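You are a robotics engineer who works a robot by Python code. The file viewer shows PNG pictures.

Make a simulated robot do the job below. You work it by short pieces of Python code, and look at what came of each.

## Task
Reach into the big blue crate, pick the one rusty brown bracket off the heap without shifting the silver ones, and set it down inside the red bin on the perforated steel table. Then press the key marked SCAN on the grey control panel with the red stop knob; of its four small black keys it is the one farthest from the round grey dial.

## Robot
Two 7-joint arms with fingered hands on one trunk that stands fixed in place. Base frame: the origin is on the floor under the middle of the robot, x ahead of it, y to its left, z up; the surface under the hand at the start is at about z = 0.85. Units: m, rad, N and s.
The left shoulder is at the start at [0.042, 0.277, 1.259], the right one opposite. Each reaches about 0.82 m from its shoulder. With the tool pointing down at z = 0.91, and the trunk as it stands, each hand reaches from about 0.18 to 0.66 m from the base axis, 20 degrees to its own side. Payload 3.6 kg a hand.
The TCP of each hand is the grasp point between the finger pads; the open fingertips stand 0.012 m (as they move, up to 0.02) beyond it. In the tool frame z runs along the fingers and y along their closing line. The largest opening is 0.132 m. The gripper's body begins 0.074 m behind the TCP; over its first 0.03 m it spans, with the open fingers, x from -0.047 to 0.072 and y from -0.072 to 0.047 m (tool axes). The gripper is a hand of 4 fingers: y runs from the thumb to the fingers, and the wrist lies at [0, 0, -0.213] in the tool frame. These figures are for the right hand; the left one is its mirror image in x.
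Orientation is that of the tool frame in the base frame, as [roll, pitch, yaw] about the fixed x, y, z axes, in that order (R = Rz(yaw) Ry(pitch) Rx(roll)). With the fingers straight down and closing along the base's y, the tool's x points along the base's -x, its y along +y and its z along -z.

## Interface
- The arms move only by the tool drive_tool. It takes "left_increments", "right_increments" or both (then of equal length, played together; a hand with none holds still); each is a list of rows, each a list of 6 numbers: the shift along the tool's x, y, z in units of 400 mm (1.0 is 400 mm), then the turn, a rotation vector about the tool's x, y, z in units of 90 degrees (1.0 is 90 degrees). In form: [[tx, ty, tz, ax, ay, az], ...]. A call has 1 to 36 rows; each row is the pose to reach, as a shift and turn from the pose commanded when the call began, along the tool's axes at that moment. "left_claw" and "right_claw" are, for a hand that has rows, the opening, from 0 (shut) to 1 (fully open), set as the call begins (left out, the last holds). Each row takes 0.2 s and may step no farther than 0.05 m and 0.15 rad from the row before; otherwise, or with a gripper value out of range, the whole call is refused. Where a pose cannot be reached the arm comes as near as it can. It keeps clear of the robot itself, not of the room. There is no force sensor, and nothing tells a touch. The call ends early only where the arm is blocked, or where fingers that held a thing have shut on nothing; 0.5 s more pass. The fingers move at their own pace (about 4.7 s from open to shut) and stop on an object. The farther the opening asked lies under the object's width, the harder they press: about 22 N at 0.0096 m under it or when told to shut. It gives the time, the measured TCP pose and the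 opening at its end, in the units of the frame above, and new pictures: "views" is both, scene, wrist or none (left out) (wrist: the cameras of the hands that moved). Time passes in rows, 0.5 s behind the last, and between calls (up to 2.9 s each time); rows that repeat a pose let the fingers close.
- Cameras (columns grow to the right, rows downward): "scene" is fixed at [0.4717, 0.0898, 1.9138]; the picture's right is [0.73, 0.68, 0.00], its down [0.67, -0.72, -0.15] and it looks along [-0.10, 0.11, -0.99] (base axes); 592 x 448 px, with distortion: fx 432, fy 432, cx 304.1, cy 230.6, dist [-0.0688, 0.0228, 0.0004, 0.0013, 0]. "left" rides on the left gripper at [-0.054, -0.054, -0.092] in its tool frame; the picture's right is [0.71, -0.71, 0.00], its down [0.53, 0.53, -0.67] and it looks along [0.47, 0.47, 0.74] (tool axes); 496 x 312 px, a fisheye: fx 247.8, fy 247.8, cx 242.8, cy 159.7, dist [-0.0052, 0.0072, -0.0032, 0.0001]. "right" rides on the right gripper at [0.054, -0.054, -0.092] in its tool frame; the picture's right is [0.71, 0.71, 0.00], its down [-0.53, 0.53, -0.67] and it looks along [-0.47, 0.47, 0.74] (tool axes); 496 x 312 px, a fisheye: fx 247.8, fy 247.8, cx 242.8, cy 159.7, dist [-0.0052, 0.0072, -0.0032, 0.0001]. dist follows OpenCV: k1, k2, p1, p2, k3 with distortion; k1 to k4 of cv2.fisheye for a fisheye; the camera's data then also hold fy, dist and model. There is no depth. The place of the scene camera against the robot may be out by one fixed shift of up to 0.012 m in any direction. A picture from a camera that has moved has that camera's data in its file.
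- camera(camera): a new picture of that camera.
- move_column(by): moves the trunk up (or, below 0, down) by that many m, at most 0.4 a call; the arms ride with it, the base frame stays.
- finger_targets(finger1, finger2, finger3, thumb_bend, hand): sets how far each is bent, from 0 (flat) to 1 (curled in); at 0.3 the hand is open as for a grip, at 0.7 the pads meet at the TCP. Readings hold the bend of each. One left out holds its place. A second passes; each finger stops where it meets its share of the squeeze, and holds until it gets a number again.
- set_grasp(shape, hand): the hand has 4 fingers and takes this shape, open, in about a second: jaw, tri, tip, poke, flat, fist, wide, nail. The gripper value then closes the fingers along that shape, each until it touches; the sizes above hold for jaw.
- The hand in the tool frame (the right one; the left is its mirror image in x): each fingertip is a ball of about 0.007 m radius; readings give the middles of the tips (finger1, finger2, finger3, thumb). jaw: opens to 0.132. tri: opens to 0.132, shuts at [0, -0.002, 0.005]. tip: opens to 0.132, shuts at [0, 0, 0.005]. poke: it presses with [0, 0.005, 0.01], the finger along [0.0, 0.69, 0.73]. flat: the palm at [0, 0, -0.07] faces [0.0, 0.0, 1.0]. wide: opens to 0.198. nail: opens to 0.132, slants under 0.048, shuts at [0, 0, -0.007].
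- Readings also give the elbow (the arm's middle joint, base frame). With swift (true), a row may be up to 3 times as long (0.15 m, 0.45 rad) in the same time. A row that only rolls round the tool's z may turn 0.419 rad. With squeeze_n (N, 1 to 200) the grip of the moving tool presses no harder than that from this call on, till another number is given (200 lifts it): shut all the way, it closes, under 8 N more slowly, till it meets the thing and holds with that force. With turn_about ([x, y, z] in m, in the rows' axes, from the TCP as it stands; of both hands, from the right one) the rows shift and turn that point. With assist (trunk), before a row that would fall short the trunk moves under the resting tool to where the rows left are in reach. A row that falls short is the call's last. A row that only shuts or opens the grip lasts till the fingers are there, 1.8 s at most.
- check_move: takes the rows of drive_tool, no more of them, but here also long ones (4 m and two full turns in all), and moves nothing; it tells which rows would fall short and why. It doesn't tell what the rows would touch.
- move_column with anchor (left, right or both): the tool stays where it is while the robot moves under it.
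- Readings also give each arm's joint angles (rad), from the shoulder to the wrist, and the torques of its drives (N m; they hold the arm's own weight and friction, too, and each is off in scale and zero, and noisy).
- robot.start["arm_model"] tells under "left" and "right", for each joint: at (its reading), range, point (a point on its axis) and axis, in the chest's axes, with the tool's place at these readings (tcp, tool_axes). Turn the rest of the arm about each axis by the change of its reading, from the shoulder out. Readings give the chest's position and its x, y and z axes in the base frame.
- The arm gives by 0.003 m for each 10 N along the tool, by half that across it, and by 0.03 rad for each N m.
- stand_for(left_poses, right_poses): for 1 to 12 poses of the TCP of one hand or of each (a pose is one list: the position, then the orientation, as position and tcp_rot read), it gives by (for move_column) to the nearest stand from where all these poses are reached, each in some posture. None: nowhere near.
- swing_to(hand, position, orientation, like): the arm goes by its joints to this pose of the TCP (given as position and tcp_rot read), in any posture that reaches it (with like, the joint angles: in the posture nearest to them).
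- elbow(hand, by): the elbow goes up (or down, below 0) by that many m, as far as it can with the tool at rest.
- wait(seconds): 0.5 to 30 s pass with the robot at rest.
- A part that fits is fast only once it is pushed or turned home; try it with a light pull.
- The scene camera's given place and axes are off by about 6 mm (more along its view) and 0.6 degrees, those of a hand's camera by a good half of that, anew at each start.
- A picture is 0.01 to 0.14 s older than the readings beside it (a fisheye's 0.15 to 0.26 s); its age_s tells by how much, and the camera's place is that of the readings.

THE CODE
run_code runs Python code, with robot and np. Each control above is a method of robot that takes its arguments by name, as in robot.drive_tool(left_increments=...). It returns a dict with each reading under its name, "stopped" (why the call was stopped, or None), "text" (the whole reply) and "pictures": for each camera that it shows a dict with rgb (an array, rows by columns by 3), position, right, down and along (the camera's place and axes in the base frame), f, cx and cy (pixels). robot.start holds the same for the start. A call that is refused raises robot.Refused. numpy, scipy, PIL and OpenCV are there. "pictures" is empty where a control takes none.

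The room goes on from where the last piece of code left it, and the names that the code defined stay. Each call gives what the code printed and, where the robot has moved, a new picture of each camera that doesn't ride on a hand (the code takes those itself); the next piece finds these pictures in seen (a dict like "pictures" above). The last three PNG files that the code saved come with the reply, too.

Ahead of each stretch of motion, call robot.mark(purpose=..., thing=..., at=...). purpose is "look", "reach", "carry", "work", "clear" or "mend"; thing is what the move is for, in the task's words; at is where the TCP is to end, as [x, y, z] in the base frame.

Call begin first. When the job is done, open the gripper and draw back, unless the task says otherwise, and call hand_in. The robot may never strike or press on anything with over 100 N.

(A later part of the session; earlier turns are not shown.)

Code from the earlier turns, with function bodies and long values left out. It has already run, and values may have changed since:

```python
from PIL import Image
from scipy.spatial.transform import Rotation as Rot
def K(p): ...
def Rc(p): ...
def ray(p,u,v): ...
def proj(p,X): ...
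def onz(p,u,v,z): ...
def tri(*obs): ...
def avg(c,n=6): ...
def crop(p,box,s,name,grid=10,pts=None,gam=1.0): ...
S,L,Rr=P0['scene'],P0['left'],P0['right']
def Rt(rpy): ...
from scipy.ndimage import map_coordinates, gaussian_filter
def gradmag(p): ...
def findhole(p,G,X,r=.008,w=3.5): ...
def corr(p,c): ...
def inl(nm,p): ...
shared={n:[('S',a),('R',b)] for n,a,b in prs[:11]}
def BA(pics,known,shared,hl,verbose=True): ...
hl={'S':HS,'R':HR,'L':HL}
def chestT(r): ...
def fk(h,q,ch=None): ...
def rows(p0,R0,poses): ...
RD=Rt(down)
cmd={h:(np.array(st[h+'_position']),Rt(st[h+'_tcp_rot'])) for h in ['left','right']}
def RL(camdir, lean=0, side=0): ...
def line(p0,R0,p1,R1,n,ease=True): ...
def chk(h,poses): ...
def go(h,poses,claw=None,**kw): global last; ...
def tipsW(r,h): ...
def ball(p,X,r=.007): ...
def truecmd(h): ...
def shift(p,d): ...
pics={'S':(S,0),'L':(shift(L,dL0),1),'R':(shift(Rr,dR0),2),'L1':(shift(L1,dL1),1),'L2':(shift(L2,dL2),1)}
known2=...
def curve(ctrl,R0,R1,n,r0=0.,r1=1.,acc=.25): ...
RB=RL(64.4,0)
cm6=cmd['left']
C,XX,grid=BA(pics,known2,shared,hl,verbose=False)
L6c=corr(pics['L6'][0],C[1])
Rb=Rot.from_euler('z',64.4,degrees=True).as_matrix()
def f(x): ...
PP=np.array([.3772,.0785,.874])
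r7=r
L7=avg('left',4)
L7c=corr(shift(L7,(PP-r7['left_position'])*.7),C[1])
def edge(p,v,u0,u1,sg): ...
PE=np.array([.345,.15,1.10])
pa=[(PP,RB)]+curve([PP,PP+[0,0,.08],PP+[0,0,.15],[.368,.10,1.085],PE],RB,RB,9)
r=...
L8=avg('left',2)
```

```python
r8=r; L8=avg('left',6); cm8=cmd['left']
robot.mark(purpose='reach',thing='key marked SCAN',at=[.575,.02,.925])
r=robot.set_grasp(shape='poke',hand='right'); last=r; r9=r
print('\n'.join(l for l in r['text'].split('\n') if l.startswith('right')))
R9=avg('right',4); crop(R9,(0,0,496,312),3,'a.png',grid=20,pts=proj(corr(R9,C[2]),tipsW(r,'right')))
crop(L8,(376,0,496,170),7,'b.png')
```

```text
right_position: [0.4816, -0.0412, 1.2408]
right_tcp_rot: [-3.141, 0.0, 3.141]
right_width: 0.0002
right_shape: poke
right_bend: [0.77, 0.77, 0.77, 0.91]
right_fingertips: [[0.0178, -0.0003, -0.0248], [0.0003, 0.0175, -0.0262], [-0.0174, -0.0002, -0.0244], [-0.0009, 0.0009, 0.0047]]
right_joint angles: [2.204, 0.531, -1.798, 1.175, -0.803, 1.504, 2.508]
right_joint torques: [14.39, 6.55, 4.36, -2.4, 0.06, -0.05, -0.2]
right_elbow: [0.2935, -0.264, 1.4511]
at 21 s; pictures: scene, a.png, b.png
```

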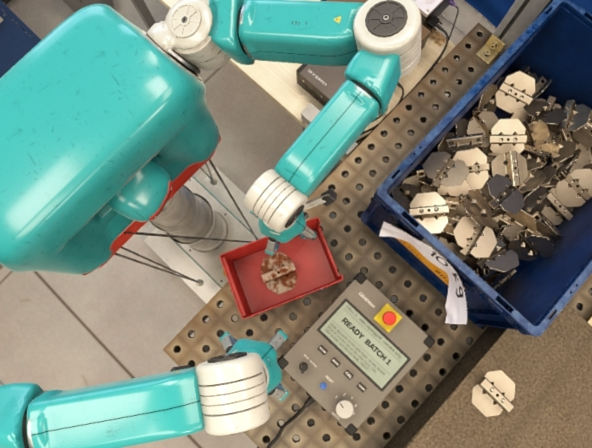

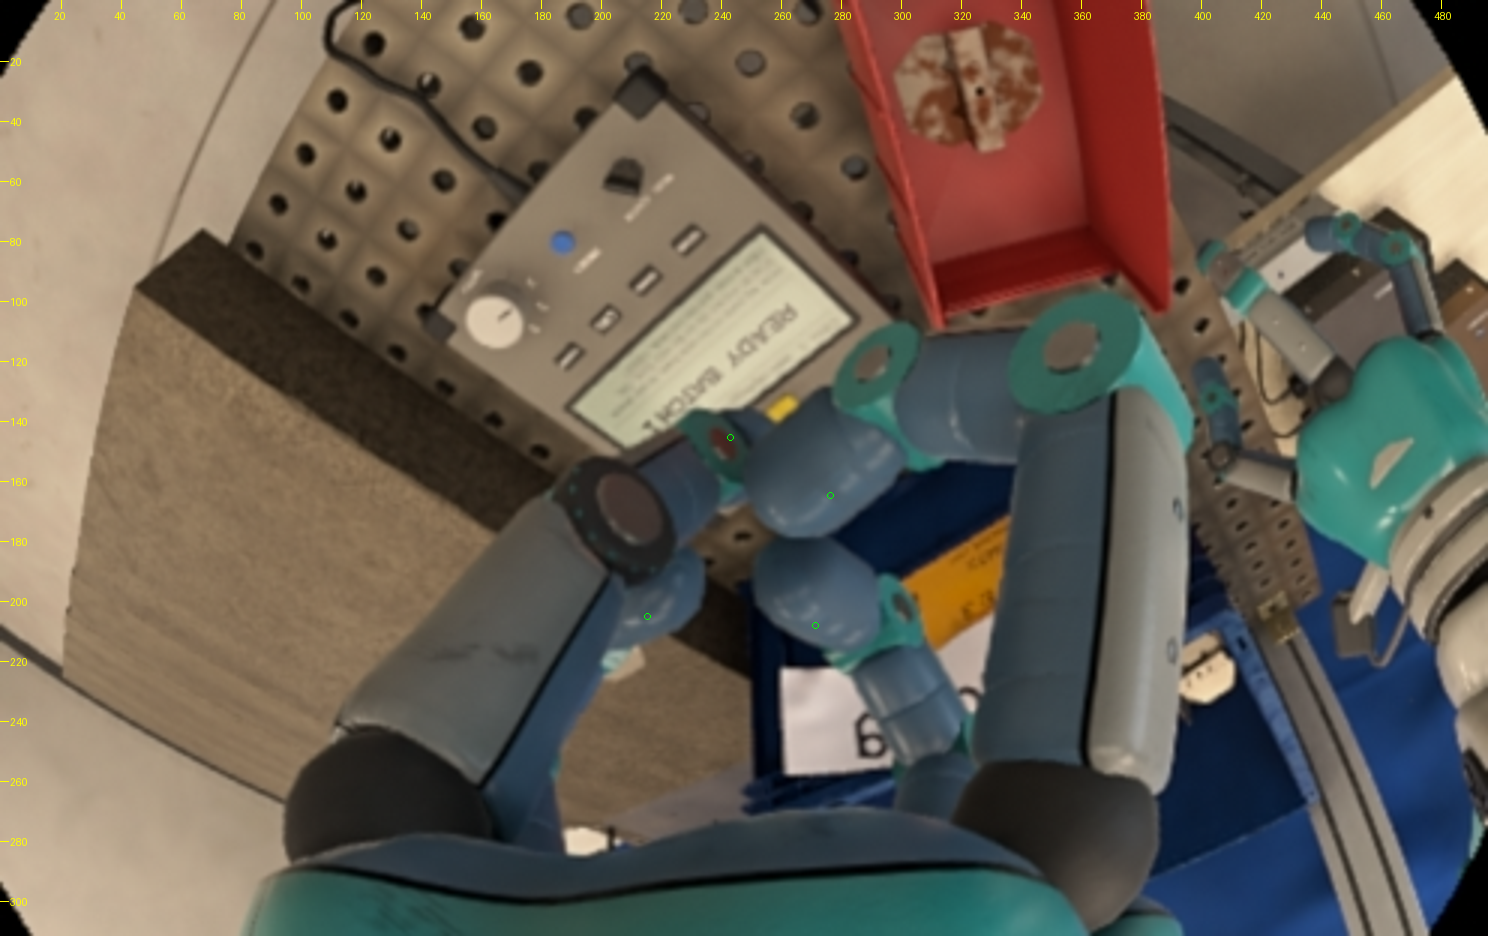

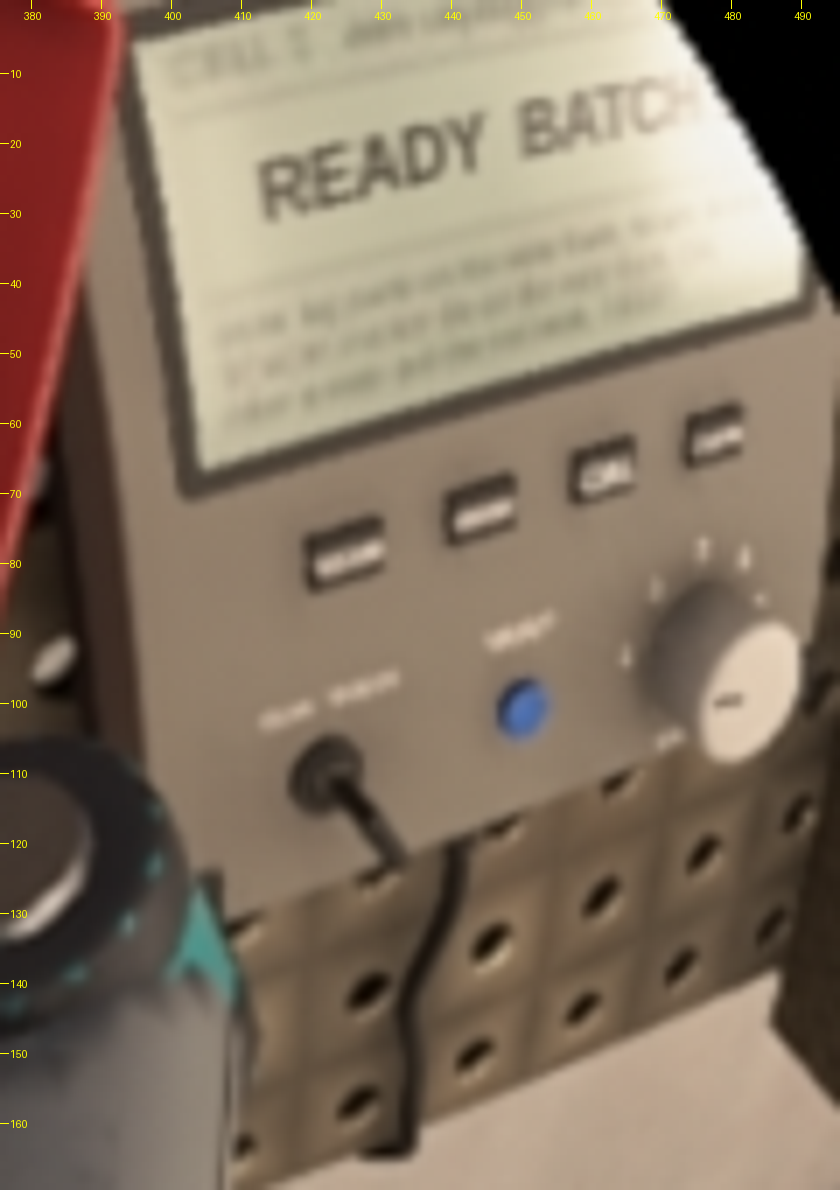

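```python
pics['L8']=(shift(L8,(cm8[0]-r8['left_position'])*.7),1)
for n,uv in {'key1':(425.3,79.1),'key2':(444.5,73),'key3':(462,67.2),'key4':(477.6,62),'blue':(450.3,101),'d2':(404,67),'dial':(482.7,98.3)}.items(): shared[n].append(('L8',uv))
shared['ksw']=[('L6',(450,122)),('L8',(432,123)),('S',(303,369))]
C,XX,grid=BA(pics,known2,shared,hl,verbose=False)
print(C,grid);[print(k,XX[k]) for k in ['key1','key2','key3','key4','blue','d2','ksw','dial']]
R9c=corr(R9,C[2]);Rn=Rt(r9['right_tcp_rot']);pn=np.array(r9['right_position'])
for uv in [(357,114),(291,121)]:
    o,d=ray(R9c,*uv);o=Rn.T@(o-pn);d=Rn.T@d;print('knuckle',o+d*(-.009-o[1])/d[1])
def RR(az,t,yaw=0):
    a=np.radians(az); ax=np.array([np.sin(a),-np.cos(a),0]); return Rot.from_rotvec(ax*np.radians(t)).as_matrix()@Rot.from_euler('z',yaw,degrees=True).as_matrix()@RD
KEY=XX['key1']
def tcpfor(R,h): return KEY+[0,0,.007+h]-R@[0,0,.005]
for az,t in [(0,12),(10,15),(15,18),(20,22)]:
    R=RR(az,t);print(az,t,R[:,2],'knuckle gap',(tcpfor(R,0)+R@[.058,0,-.028])[2]-.01-KEY[2])
    chk('right',line(*cmd['right'],tcpfor(R,.025),R,12)+[(tcpfor(R,-.005),R)])
```

```text
[[-0.0052  0.0094 -0.0014  0.0068 -0.0097 -0.0094]
 [-0.0034 -0.003   0.0005  0.0014 -0.0007 -0.0096]
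 [-0.0001  0.0014 -0.0002  0.0011  0.0026  0.0011]] [0.4749 0.075  0.8419 0.0022 0.0504]
key1 [0.5752 0.0193 0.8994]
key2 [0.615  0.0194 0.8994]
key3 [0.6557 0.0194 0.899 ]
key4 [0.6963 0.0194 0.8987]
blue [ 0.631  -0.0377  0.8997]
d2 [0.5392 0.0483 0.8976]
ksw [ 0.5688 -0.0404  0.9298]
dial [ 0.6966 -0.0397  0.9202]
knuckle [ 0.0529 -0.009  -0.0378]
knuckle [ 0.0325 -0.009  -0.0201]
0 12 [ 0.2079  0.     -0.9781] knuckle gap 0.01721999275678554
every row is in reach
right fingertips at the last pose, as now bent (base frame): [[0.551, 0.02, 0.927], [0.569, 0.038, 0.932], [0.587, 0.02, 0.935], [0.575, 0.021, 0.901]]
10 15 [ 0.2549  0.0449 -0.9659] knuckle gap 0.01409210613737688
every row is in reach
right fingertips at the last pose, as now bent (base frame): [[0.55, 0.018, 0.926], [0.567, 0.036, 0.932], [0.585, 0.018, 0.935], [0.575, 0.021, 0.901]]
15 18 [ 0.2985  0.08   -0.9511] knuckle gap 0.011072590291258844
every row is in reach
right fingertips at the last pose, as now bent (base frame): [[0.549, 0.017, 0.925], [0.566, 0.035, 0.932], [0.583, 0.017, 0.935], [0.575, 0.021, 0.902]]
20 22 [ 0.352   0.1281 -0.9272] knuckle gap 0.007180194211924507
every row is in reach
right fingertips at the last pose, as now bent (base frame): [[0.548, 0.016, 0.923], [0.564, 0.034, 0.932], [0.581, 0.015, 0.936], [0.575, 0.021, 0.902]]
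at 21 s; pictures: scene
```

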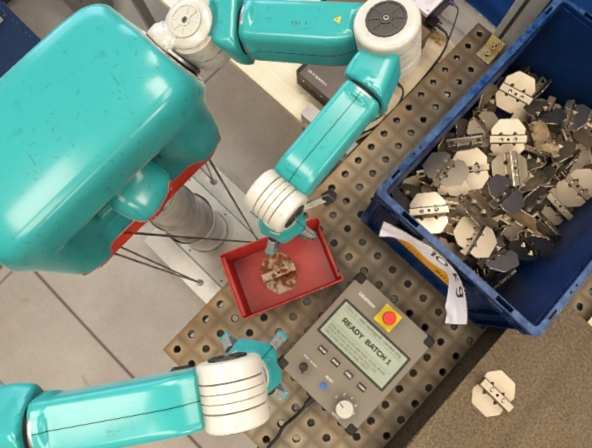

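```python
RK=RR(0,12)
pa=line(*cmd['right'],tcpfor(RK,.014)+[0,-.001,0],RK,12)
r=go('right',pa)
r10=r; cm10=cmd['right']
R10=avg('right',4); L10=avg('left',4)
R10c=corr(shift(R10,(cm10[0]-r['right_position'])*.7),C[2]); L10c=corr(pics['L8'][0],C[1])
tip=cm10[0]+RK@[0,.001,.005]
crop(R10,(0,0,496,312),3,'a.png',grid=20,pts=np.vstack([proj(R10c,np.array([XX[k] for k in ['key1','key2','key3','key4','blue','d2']])),ball(R10c,tip)]))
crop(L10,(376,0,496,130),8,'b.png',pts=ball(L10c,tip))
```

```text
stopped None cmd [0.5741 0.0183 0.9253] rot err [0.0035 0.0044 0.0013]
time: 24.9
left_position: [0.3445, 0.1489, 1.0991]
left_tcp_rot: [-3.141, 0.002, -1.231]
left_width: 0.0665
left_shape: jaw
left_bend: [0.5, 0.5, 0.5, 0.5]
left_fingertips: [[-0.0397, 0.0005, 0.0044], [-0.0002, 0.0408, 0.0046], [0.0403, 0.0002, 0.0054], [0.0006, -0.0398, 0.0049]]
left_joint angles: [1.665, 0.983, -1.361, 2.173, -1.349, 1.449, 1.859]
left_joint torques: [12.18, 4.26, 4.59, -0.67, -0.05, -0.04, -0.03]
left_elbow: [0.3, 0.4306, 1.3432]
right_position: [0.5742, 0.0199, 0.9253]
right_tcp_rot: [3.138, 0.205, -3.141]
right_width: 0.0002
right_shape: poke
right_bend: [0.77, 0.77, 0.77, 0.91]
right_fingertips: [[0.019, -0.0004, -0.0269], [-0.0002, 0.0192, -0.0275], [-0.019, 0.0002, -0.0263], [0.0009, -0.0005, 0.0047]]
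right_joint angles: [1.674, 0.023, -2.011, 0.693, -1.124, 0.99, 2.501]
right_joint torques: [16.29, 6.15, 3.35, -1.47, 0.03, -0.11, -0.15]
right_elbow: [0.3342, -0.1645, 1.2467]
right joints allow a turn about the tool's z of: [0.524, -5.411]
trunk travel left (down, up): [-0.519, 0.157]
chest position: [0.0033, -0.0007, 1.2424]
chest axes: [[1.0, 0.0, -0.0084], [0.0, 1.0, 0.0], [0.0084, 0.0, 1.0]]
at 25 s; pictures: scene, a.png, b.png
```

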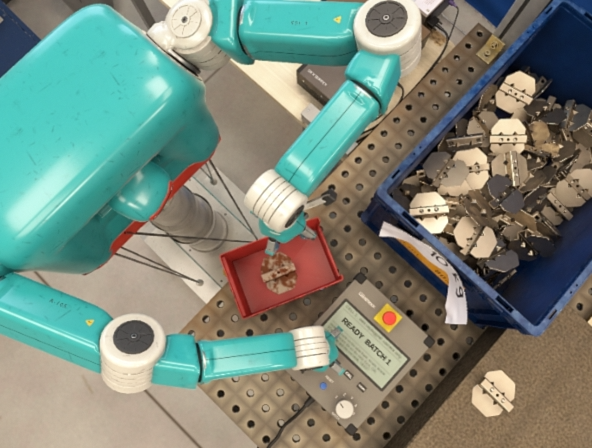

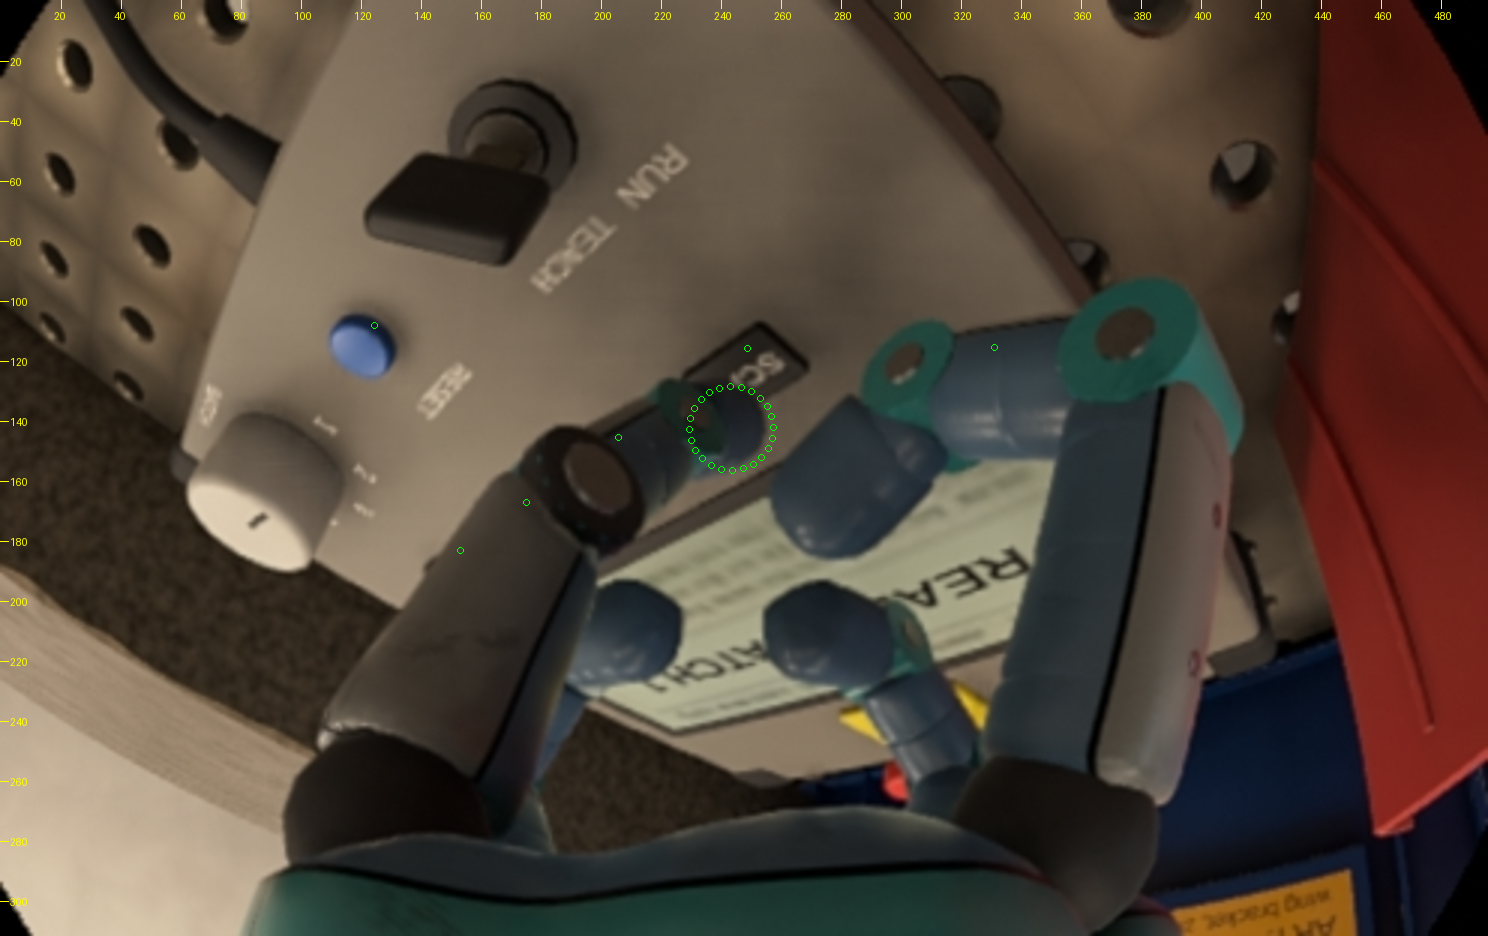

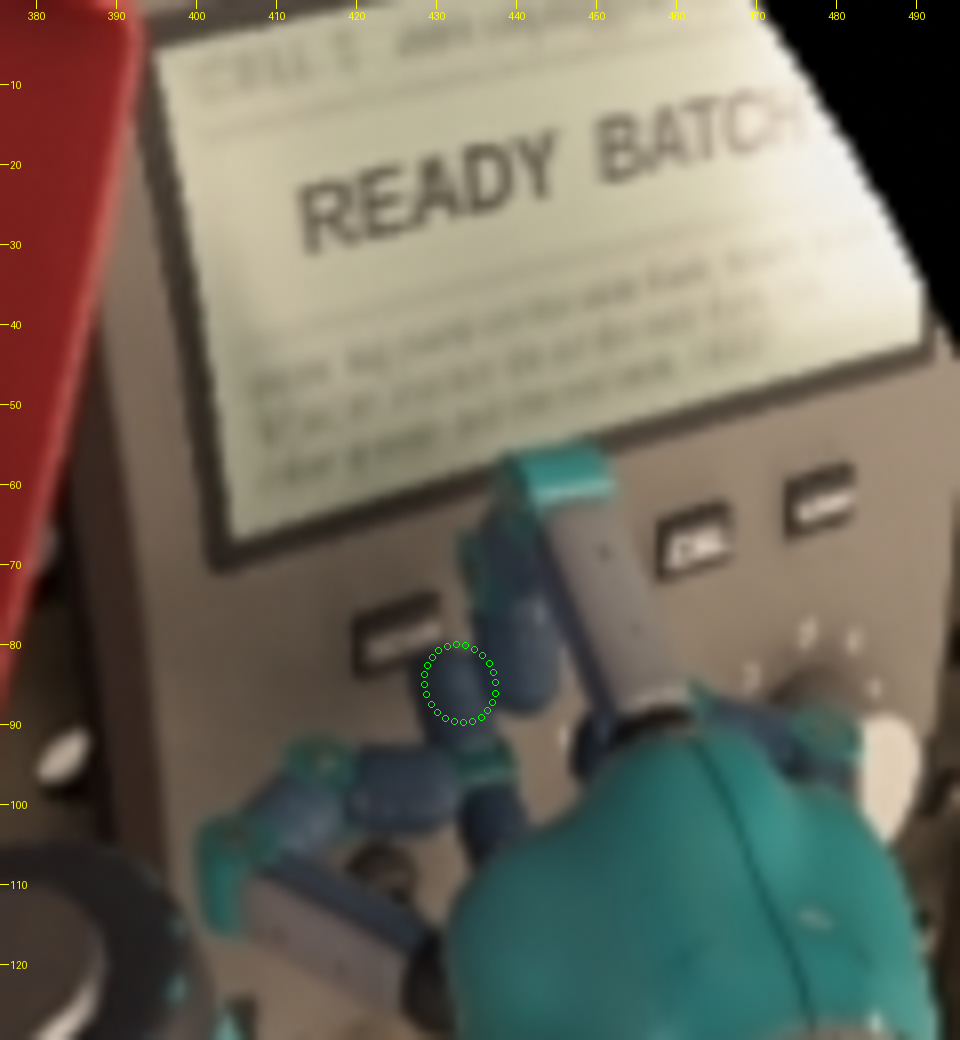

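```python
crop(R10,(100,85,290,175),8,'a.png',gam=.6)
G=gradmag(R10);hs=[]
for i in range(-1,7):
    for j in range(-6,2):
        X=grid[:3]+Rot.from_euler('z',grid[3]).apply([i*grid[4],j*grid[4],0]); u=proj(R10c,X)[0]
        if (u[0]<70 and u[1]<125) or (400<u[0]<430 and u[1]<80):
            b=findhole(R10c,G,X,w=8)
            if b and b[0]>.2: hs.append((i,j)+b)
print(np.array(hs))
```

```text
[[  0.       0.       0.313  413.1931  57.9815   3.75     5.75  ]
 [  4.      -5.       0.7637  25.4748  21.0143  -5.25     3.    ]
 [  4.      -4.       0.3919  59.7041  49.3241  -4.75     6.    ]
 [  5.      -5.       0.6777  19.9326  57.0748  -4.75     3.25  ]
 [  5.      -4.       0.6957  50.8711  81.2183  -4.25     4.    ]
 [  6.      -5.       0.6116  17.8852  85.8201  -4.       3.5   ]
 [  6.      -4.       0.6079  45.5352 107.0695  -4.       3.5   ]]
at 25 s; pictures: a.png
```

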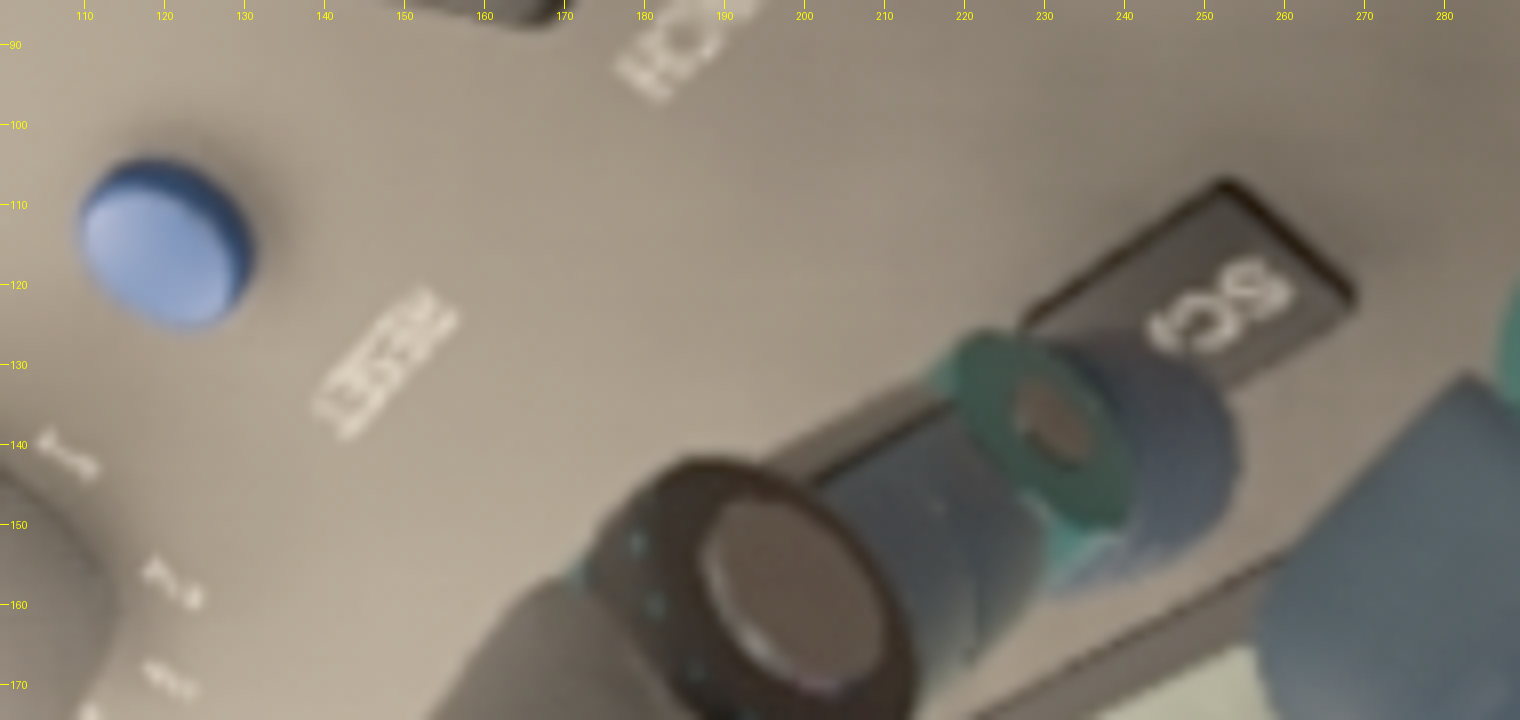

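```python
pics['R10']=(shift(R10,(cm10[0]-r10['right_position'])*.7),2)
hl['R10']=np.array([h for h in hs if h[2]>.5 or h[0]==0],float)
shared['key1'].append(('R10',(243.5,128))); shared['blue'].append(('R10',(119.3,116.7)))
def sub(ex):
    return ({k:v for k,v in pics.items() if k not in ex},known2,{n:[o for o in v if o[0] not in ex] for n,v in shared.items() if len([o for o in v if o[0] not in ex])>1},{k:v for k,v in hl.items() if k not in ex})
for ex in [[],['L6','L8']]:
    C_,X_,g_=BA(*sub(ex),verbose=False)
    Rq=corr(pics['R10'][0],C_[2]);Lq=corr(pics['L8'][0],C_[1])
    print(ex,g_,C_[2]);print(X_['key1'],X_['blue'],proj(Rq,X_['key1']),proj(Rq,X_['blue']),proj(Lq,X_['key1']),'tip',tip,proj(Rq,tip),proj(Lq,tip))
    kk=tri((Rq,243.5,128),(Lq,425.3,79.1));tt=tri((Rq,240.3,141.5),(Lq,431.7,85.3));print('rel',kk,tt,tt[0]-kk[0])
    print([onz(Rq,*uv,X_['key1'][2]) for uv in [(252.6,109),(268.5,124),(228,126)]])
```

```text
[] [ 0.4746  0.0769  0.8481 -0.0003  0.05  ] [ 0.0027 -0.001   0.0014 -0.0071  0.0009  0.0018]
[0.5751 0.0211 0.9059] [ 0.6287 -0.0352  0.9058] [[244.7123 127.0592]] [[119.6631 116.4192]] [[426.4062  78.7111]] tip [0.5752 0.0193 0.9204] [[238.0288 144.9096]] [[431.8645  84.2423]]
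rel (array([0.5743, 0.0207, 0.9062]), [0.0012752188389435796, 0.0012752188389438428]) (array([0.5734, 0.0184, 0.9207]), [0.000938227242398053, 0.0009382272423980696]) [-0.0008 -0.0023  0.0145]
[array([0.5631, 0.0149, 0.9059]), array([0.5636, 0.0273, 0.9059]), array([0.5818, 0.0149, 0.9059])]
['L6', 'L8'] [ 0.4756  0.0754  0.851  -0.0001  0.0499] [ 0.0005  0.0009 -0.0004 -0.0066  0.0017  0.0017]
[0.5752 0.0187 0.9109] [ 0.6295 -0.0366  0.909 ] [[243.8577 127.9385]] [[119.3705 116.695 ]] [[429.4593  82.7757]] tip [0.5752 0.0193 0.9204] [[242.1286 141.4854]] [[433.0172  85.4184]]
rel (array([0.5758, 0.0212, 0.9047]), [0.0034539570996784835, 0.003453957099678657]) (array([0.5749, 0.0189, 0.9195]), [0.0013370078819191678, 0.0013370078819188941]) [-0.0009 -0.0023  0.0148]
[array([0.5627, 0.0124, 0.9109]), array([0.5631, 0.0246, 0.9109]), array([0.5809, 0.0124, 0.9109])]
at 25 s; pictures: none, as the robot has not moved
```

```python
PH=cmd['right'][0].copy(); PK=PH+[.0003,.0012,-.011]
robot.mark(purpose='work',thing='key marked SCAN',at=list(PK))
r=go('right',[(PH+[.0003,.0012,-z],RK) for z in [.004,.008,.011]])
r11=r
R11=avg('right',2); L11=avg('left',2); S11=avg('scene',2)
crop(R11,(0,0,496,312),3,'a.png',grid=20,gam=.7)
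crop(L11,(376,0,496,130),8,'b.png')
crop(S11,(270,260,450,448),5,'c.png')
```

```text
stopped None cmd [0.5744 0.0195 0.9143] rot err [ 0.0035  0.0044 -0.0009]
time: 25.7
left_position: [0.3442, 0.1488, 1.0992]
left_tcp_rot: [-3.141, 0.002, -1.231]
left_width: 0.0665
left_shape: jaw
left_bend: [0.5, 0.5, 0.5, 0.5]
left_fingertips: [[-0.0397, 0.0005, 0.0044], [-0.0002, 0.0408, 0.0046], [0.0403, 0.0002, 0.0054], [0.0006, -0.0398, 0.0049]]
left_joint angles: [1.665, 0.983, -1.361, 2.173, -1.349, 1.449, 1.859]
left_joint torques: [12.01, 3.88, 4.74, -0.43, -0.05, -0.07, -0.04]
left_elbow: [0.3, 0.4306, 1.3432]
right_position: [0.5733, 0.0182, 0.9169]
right_tcp_rot: [3.138, 0.205, 3.14]
right_width: 0.0002
right_shape: poke
right_bend: [0.77, 0.77, 0.77, 0.91]
right_fingertips: [[0.019, -0.0004, -0.0269], [-0.0002, 0.0192, -0.0275], [-0.019, 0.0002, -0.0263], [-0.0002, 0.0005, 0.0052]]
right_joint angles: [1.649, 0.002, -2.014, 0.656, -1.127, 0.986, 2.489]
right_joint torques: [14.72, 4.58, 2.89, -0.93, 0.28, -0.16, -0.11]
right_elbow: [0.3295, -0.1606, 1.2359]
right joints allow a turn about the tool's z of: [0.524, -5.411]
trunk travel left (down, up): [-0.519, 0.157]
chest position: [0.0029, -0.0008, 1.2424]
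chest axes: [[1.0, 0.0, -0.008], [0.0, 1.0, 0.0001], [0.008, -0.0001, 1.0]]
at 26 s; pictures: scene, a.png, b.png, c.png
```

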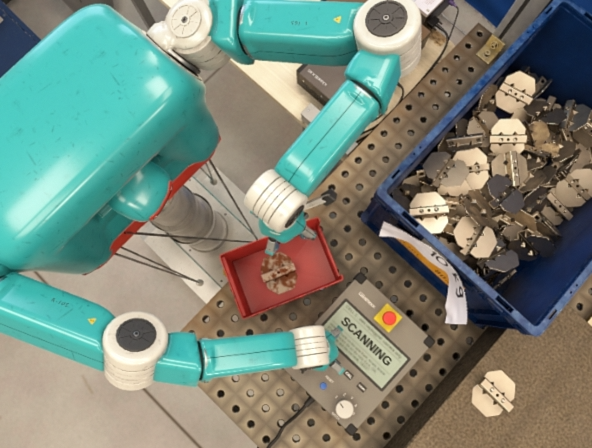

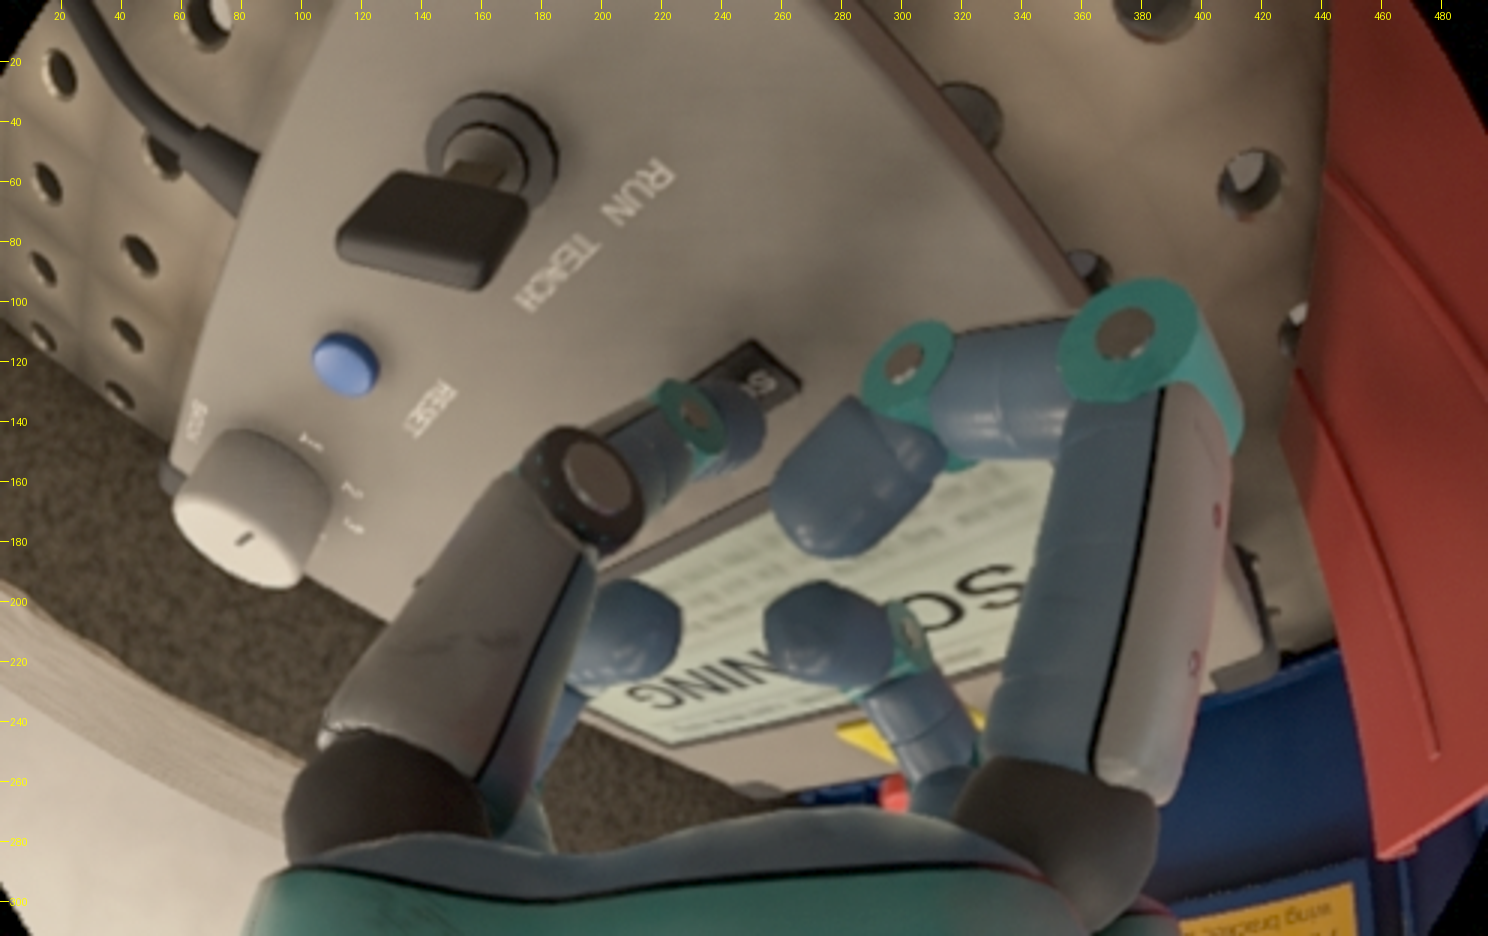

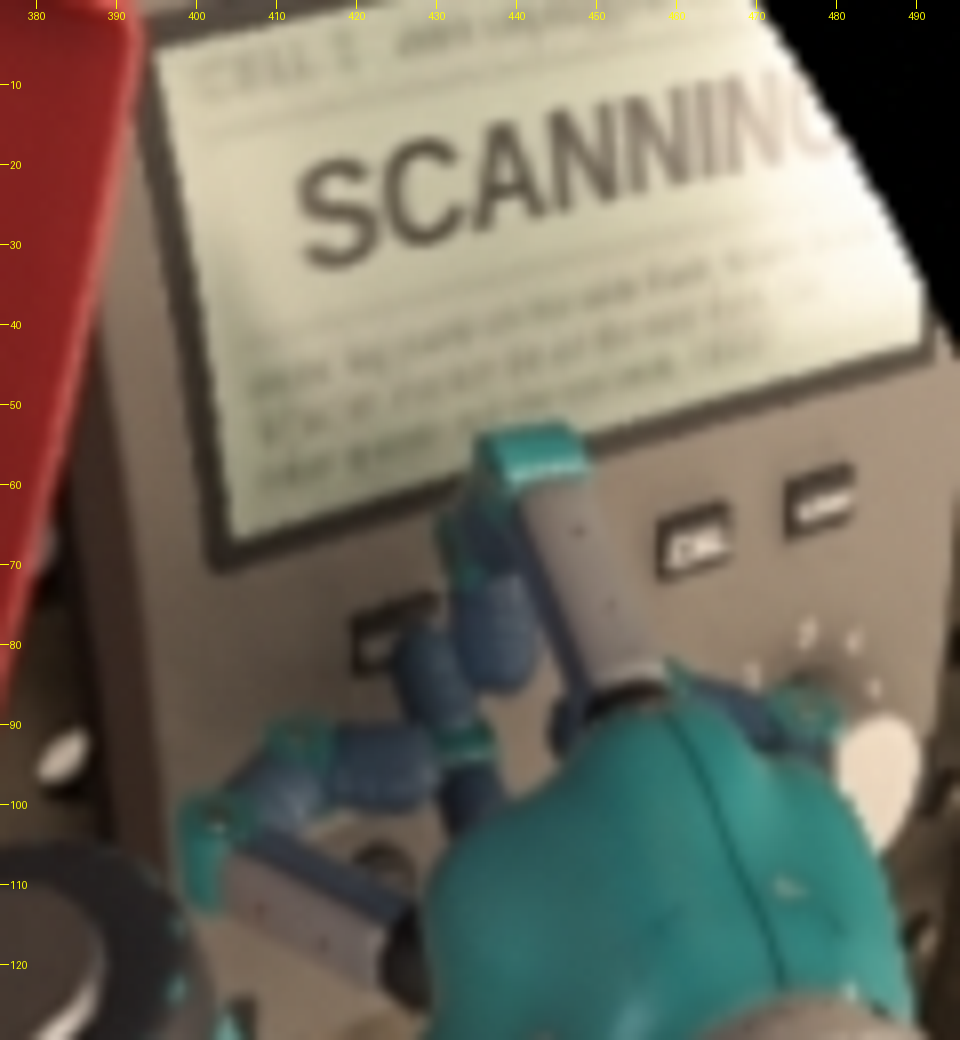

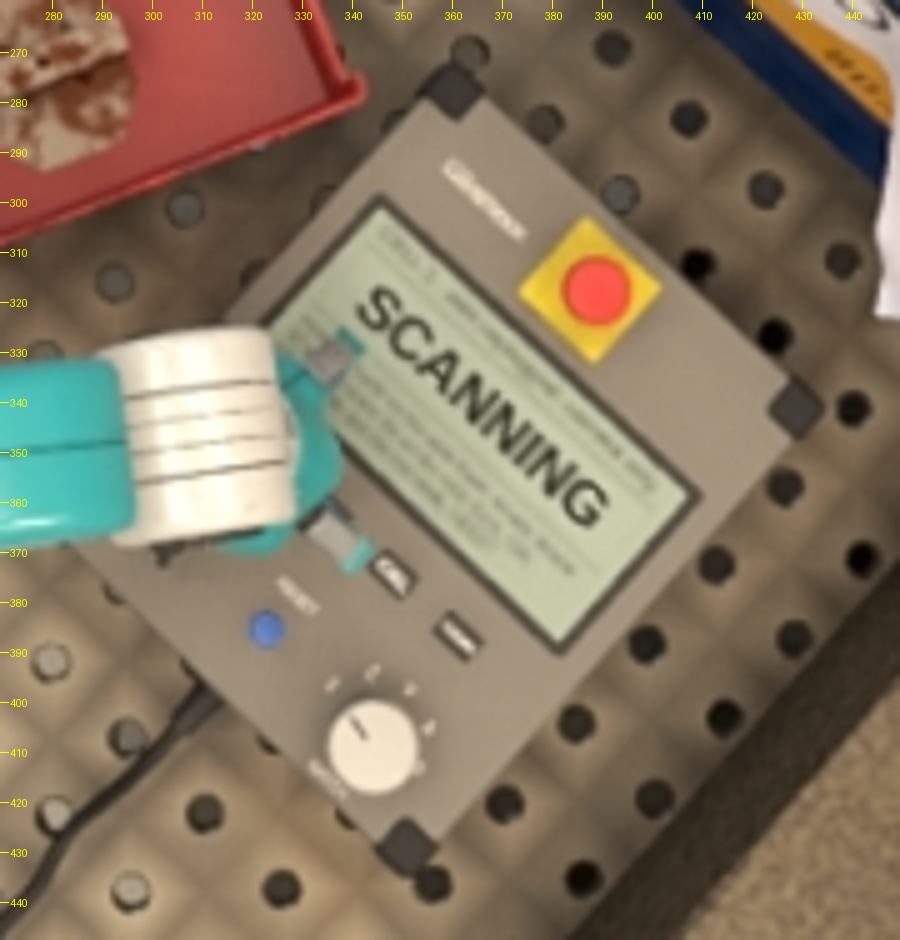

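```python
PE2=np.array([.535,-.04,1.09])
pa=curve([PK,PK+[0,0,.06],PK+[-.005,-.005,.12],PE2],RK,RK,7)
chk('right',pa)
robot.mark(purpose='clear',thing='key marked SCAN',at=list(PE2))
r=go('right',pa)
r=robot.set_grasp(shape='jaw',hand='right'); print(r['right_width'],r['stopped'])
S12=avg('scene',4)
a=crop(S,(200,60,592,448),2,'t.png',grid=0);b=crop(S12,(200,60,592,448),2,'t.png',grid=0)
im=Image.new('RGB',(a.width*2,a.height));im.paste(a,(0,0));im.paste(b,(a.width,0));im.save('t.png')
crop(avg('right',2),(0,0,496,312),2,'a.png',grid=0)
crop(avg('left',2),(0,0,496,312),2,'b.png',grid=0)
```

```text
every row is in reach
right fingertips at the last pose, as now bent (base frame): [[0.511, -0.04, 1.113], [0.53, -0.021, 1.116], [0.548, -0.04, 1.12], [0.536, -0.039, 1.085]]
stopped None cmd [ 0.535 -0.04   1.09 ] rot err [0.0035 0.0044 0.0013]
time: 27.5
left_position: [0.3445, 0.149, 1.099]
left_tcp_rot: [-3.141, 0.002, -1.231]
left_width: 0.0665
left_shape: jaw
left_bend: [0.5, 0.5, 0.5, 0.5]
left_fingertips: [[-0.0397, 0.0005, 0.0044], [-0.0002, 0.0408, 0.0046], [0.0403, 0.0002, 0.0054], [0.0006, -0.0398, 0.0049]]
left_joint angles: [1.663, 0.983, -1.361, 2.173, -1.349, 1.449, 1.859]
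left_joint torques: [12.1, 3.86, 4.58, -0.56, -0.04, -0.04, -0.02]
left_elbow: [0.3, 0.4306, 1.3432]
right_position: [0.5349, -0.0407, 1.0906]
right_tcp_rot: [3.138, 0.205, -3.141]
right_width: 0.0002
right_shape: poke
right_bend: [0.77, 0.77, 0.77, 0.89]
right_fingertips: [[0.019, -0.0004, -0.0269], [-0.0002, 0.0192, -0.0275], [-0.019, 0.0002, -0.0263], [0.0004, 0.0006, 0.0052]]
right_joint angles: [2.04, 0.457, -1.957, 1.333, -1.086, 1.045, 2.66]
right_joint torques: [15.33, 5.63, 4.87, -1.93, 0.14, 0.03, -0.24]
right_elbow: [0.3249, -0.2538, 1.4002]
right joints allow a turn about the tool's z of: [0.698, -5.76]
trunk travel left (down, up): [-0.519, 0.157]
chest position: [0.0033, -0.0006, 1.2424]
chest axes: [[1.0, 0.0, -0.0084], [0.0, 1.0, -0.0001], [0.0084, 0.0001, 1.0]]
0.1299 None
at 28 s; pictures: scene, t.png, a.png, b.png
```

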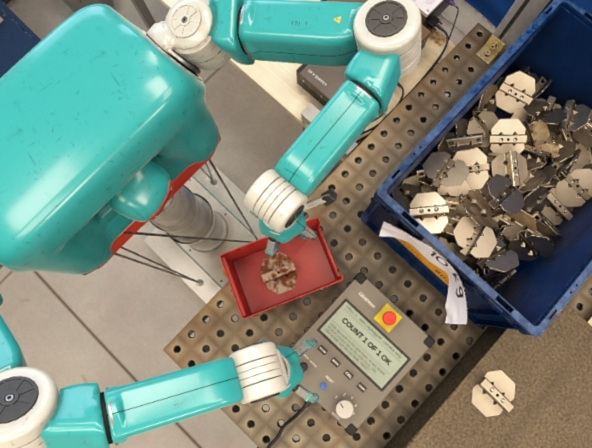

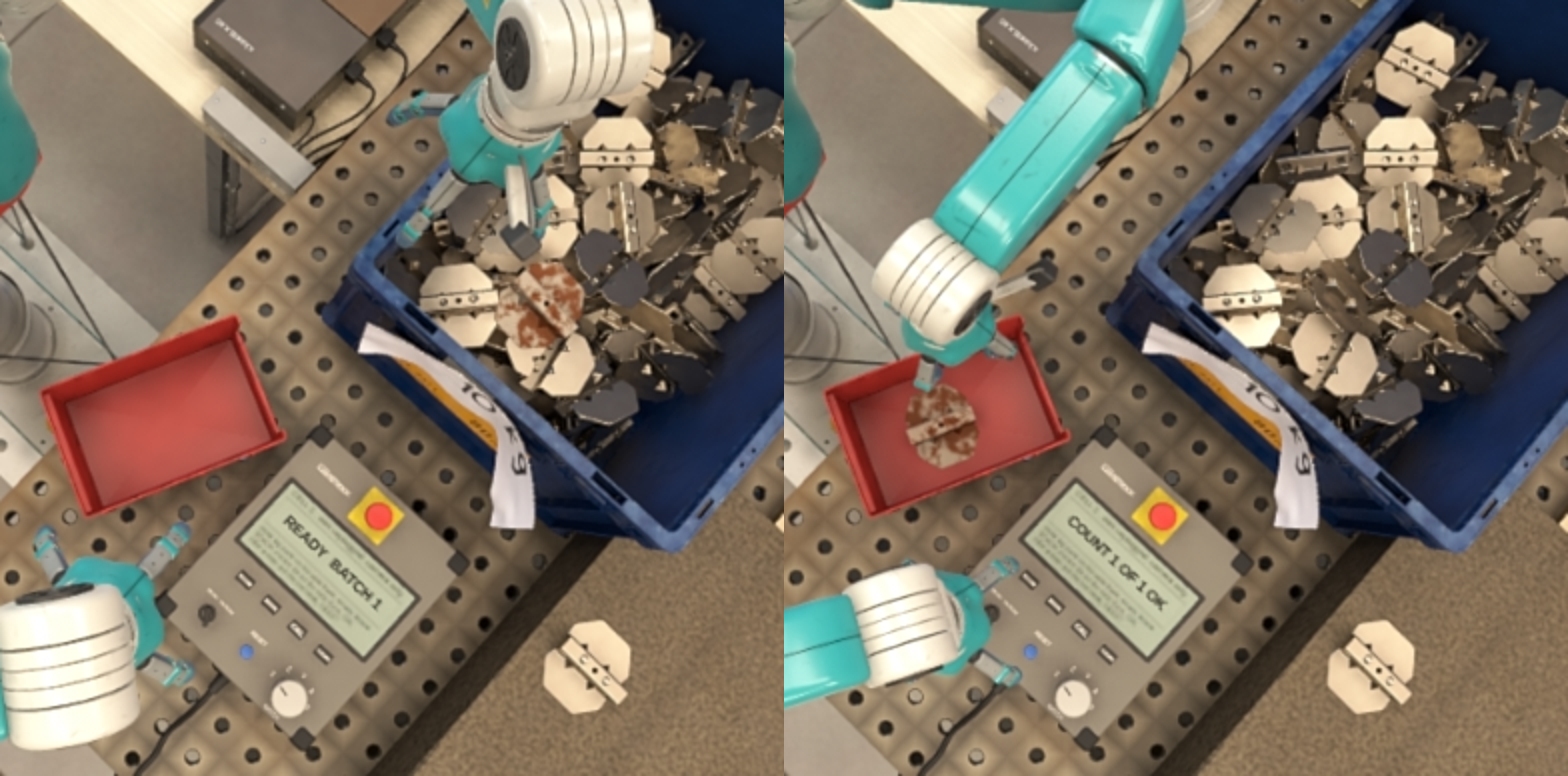

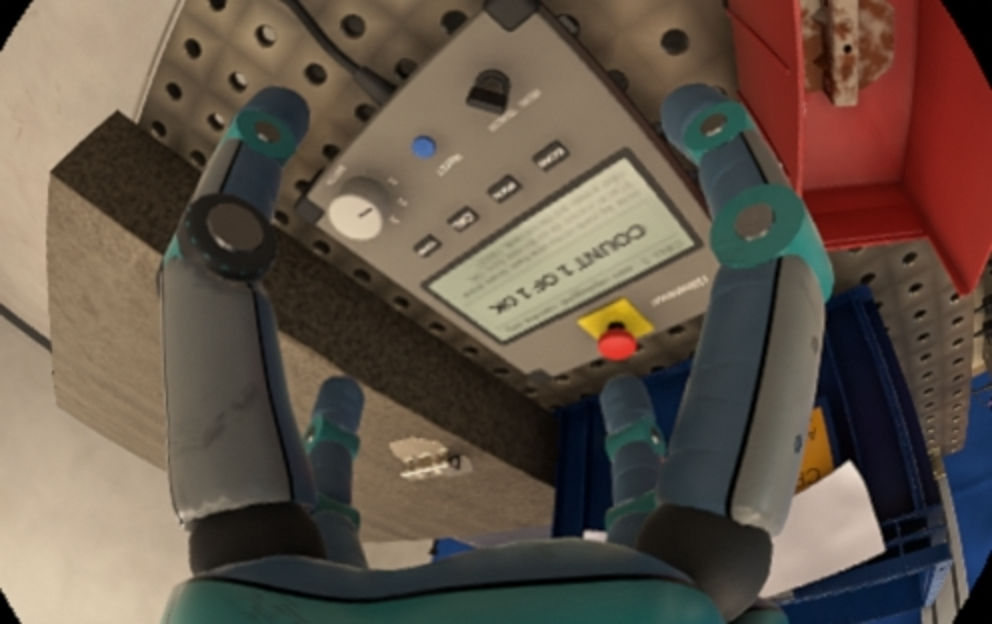

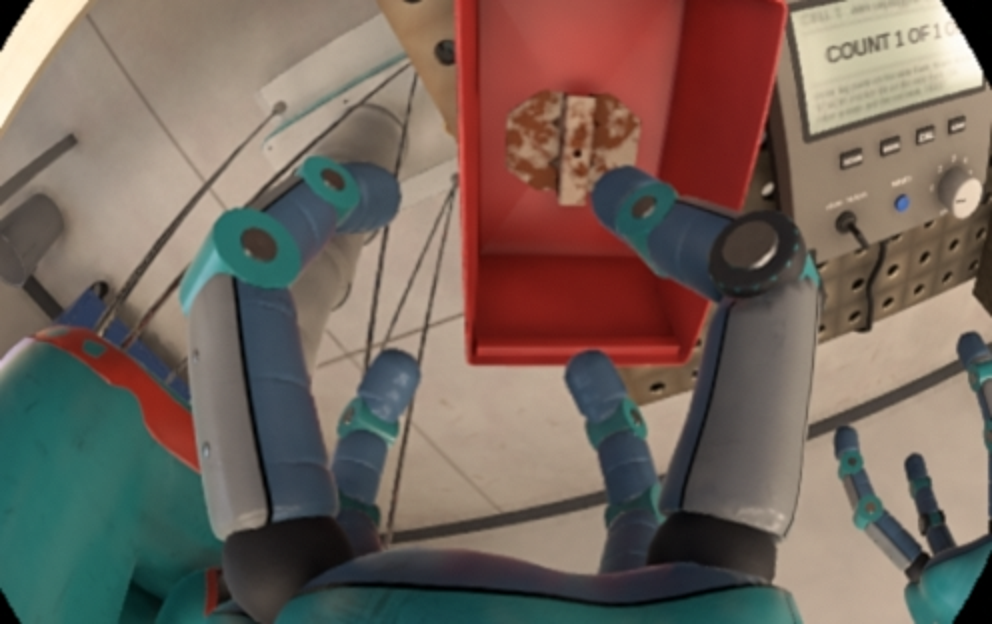

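Request:
hand_in()

```text
Handed in.
```

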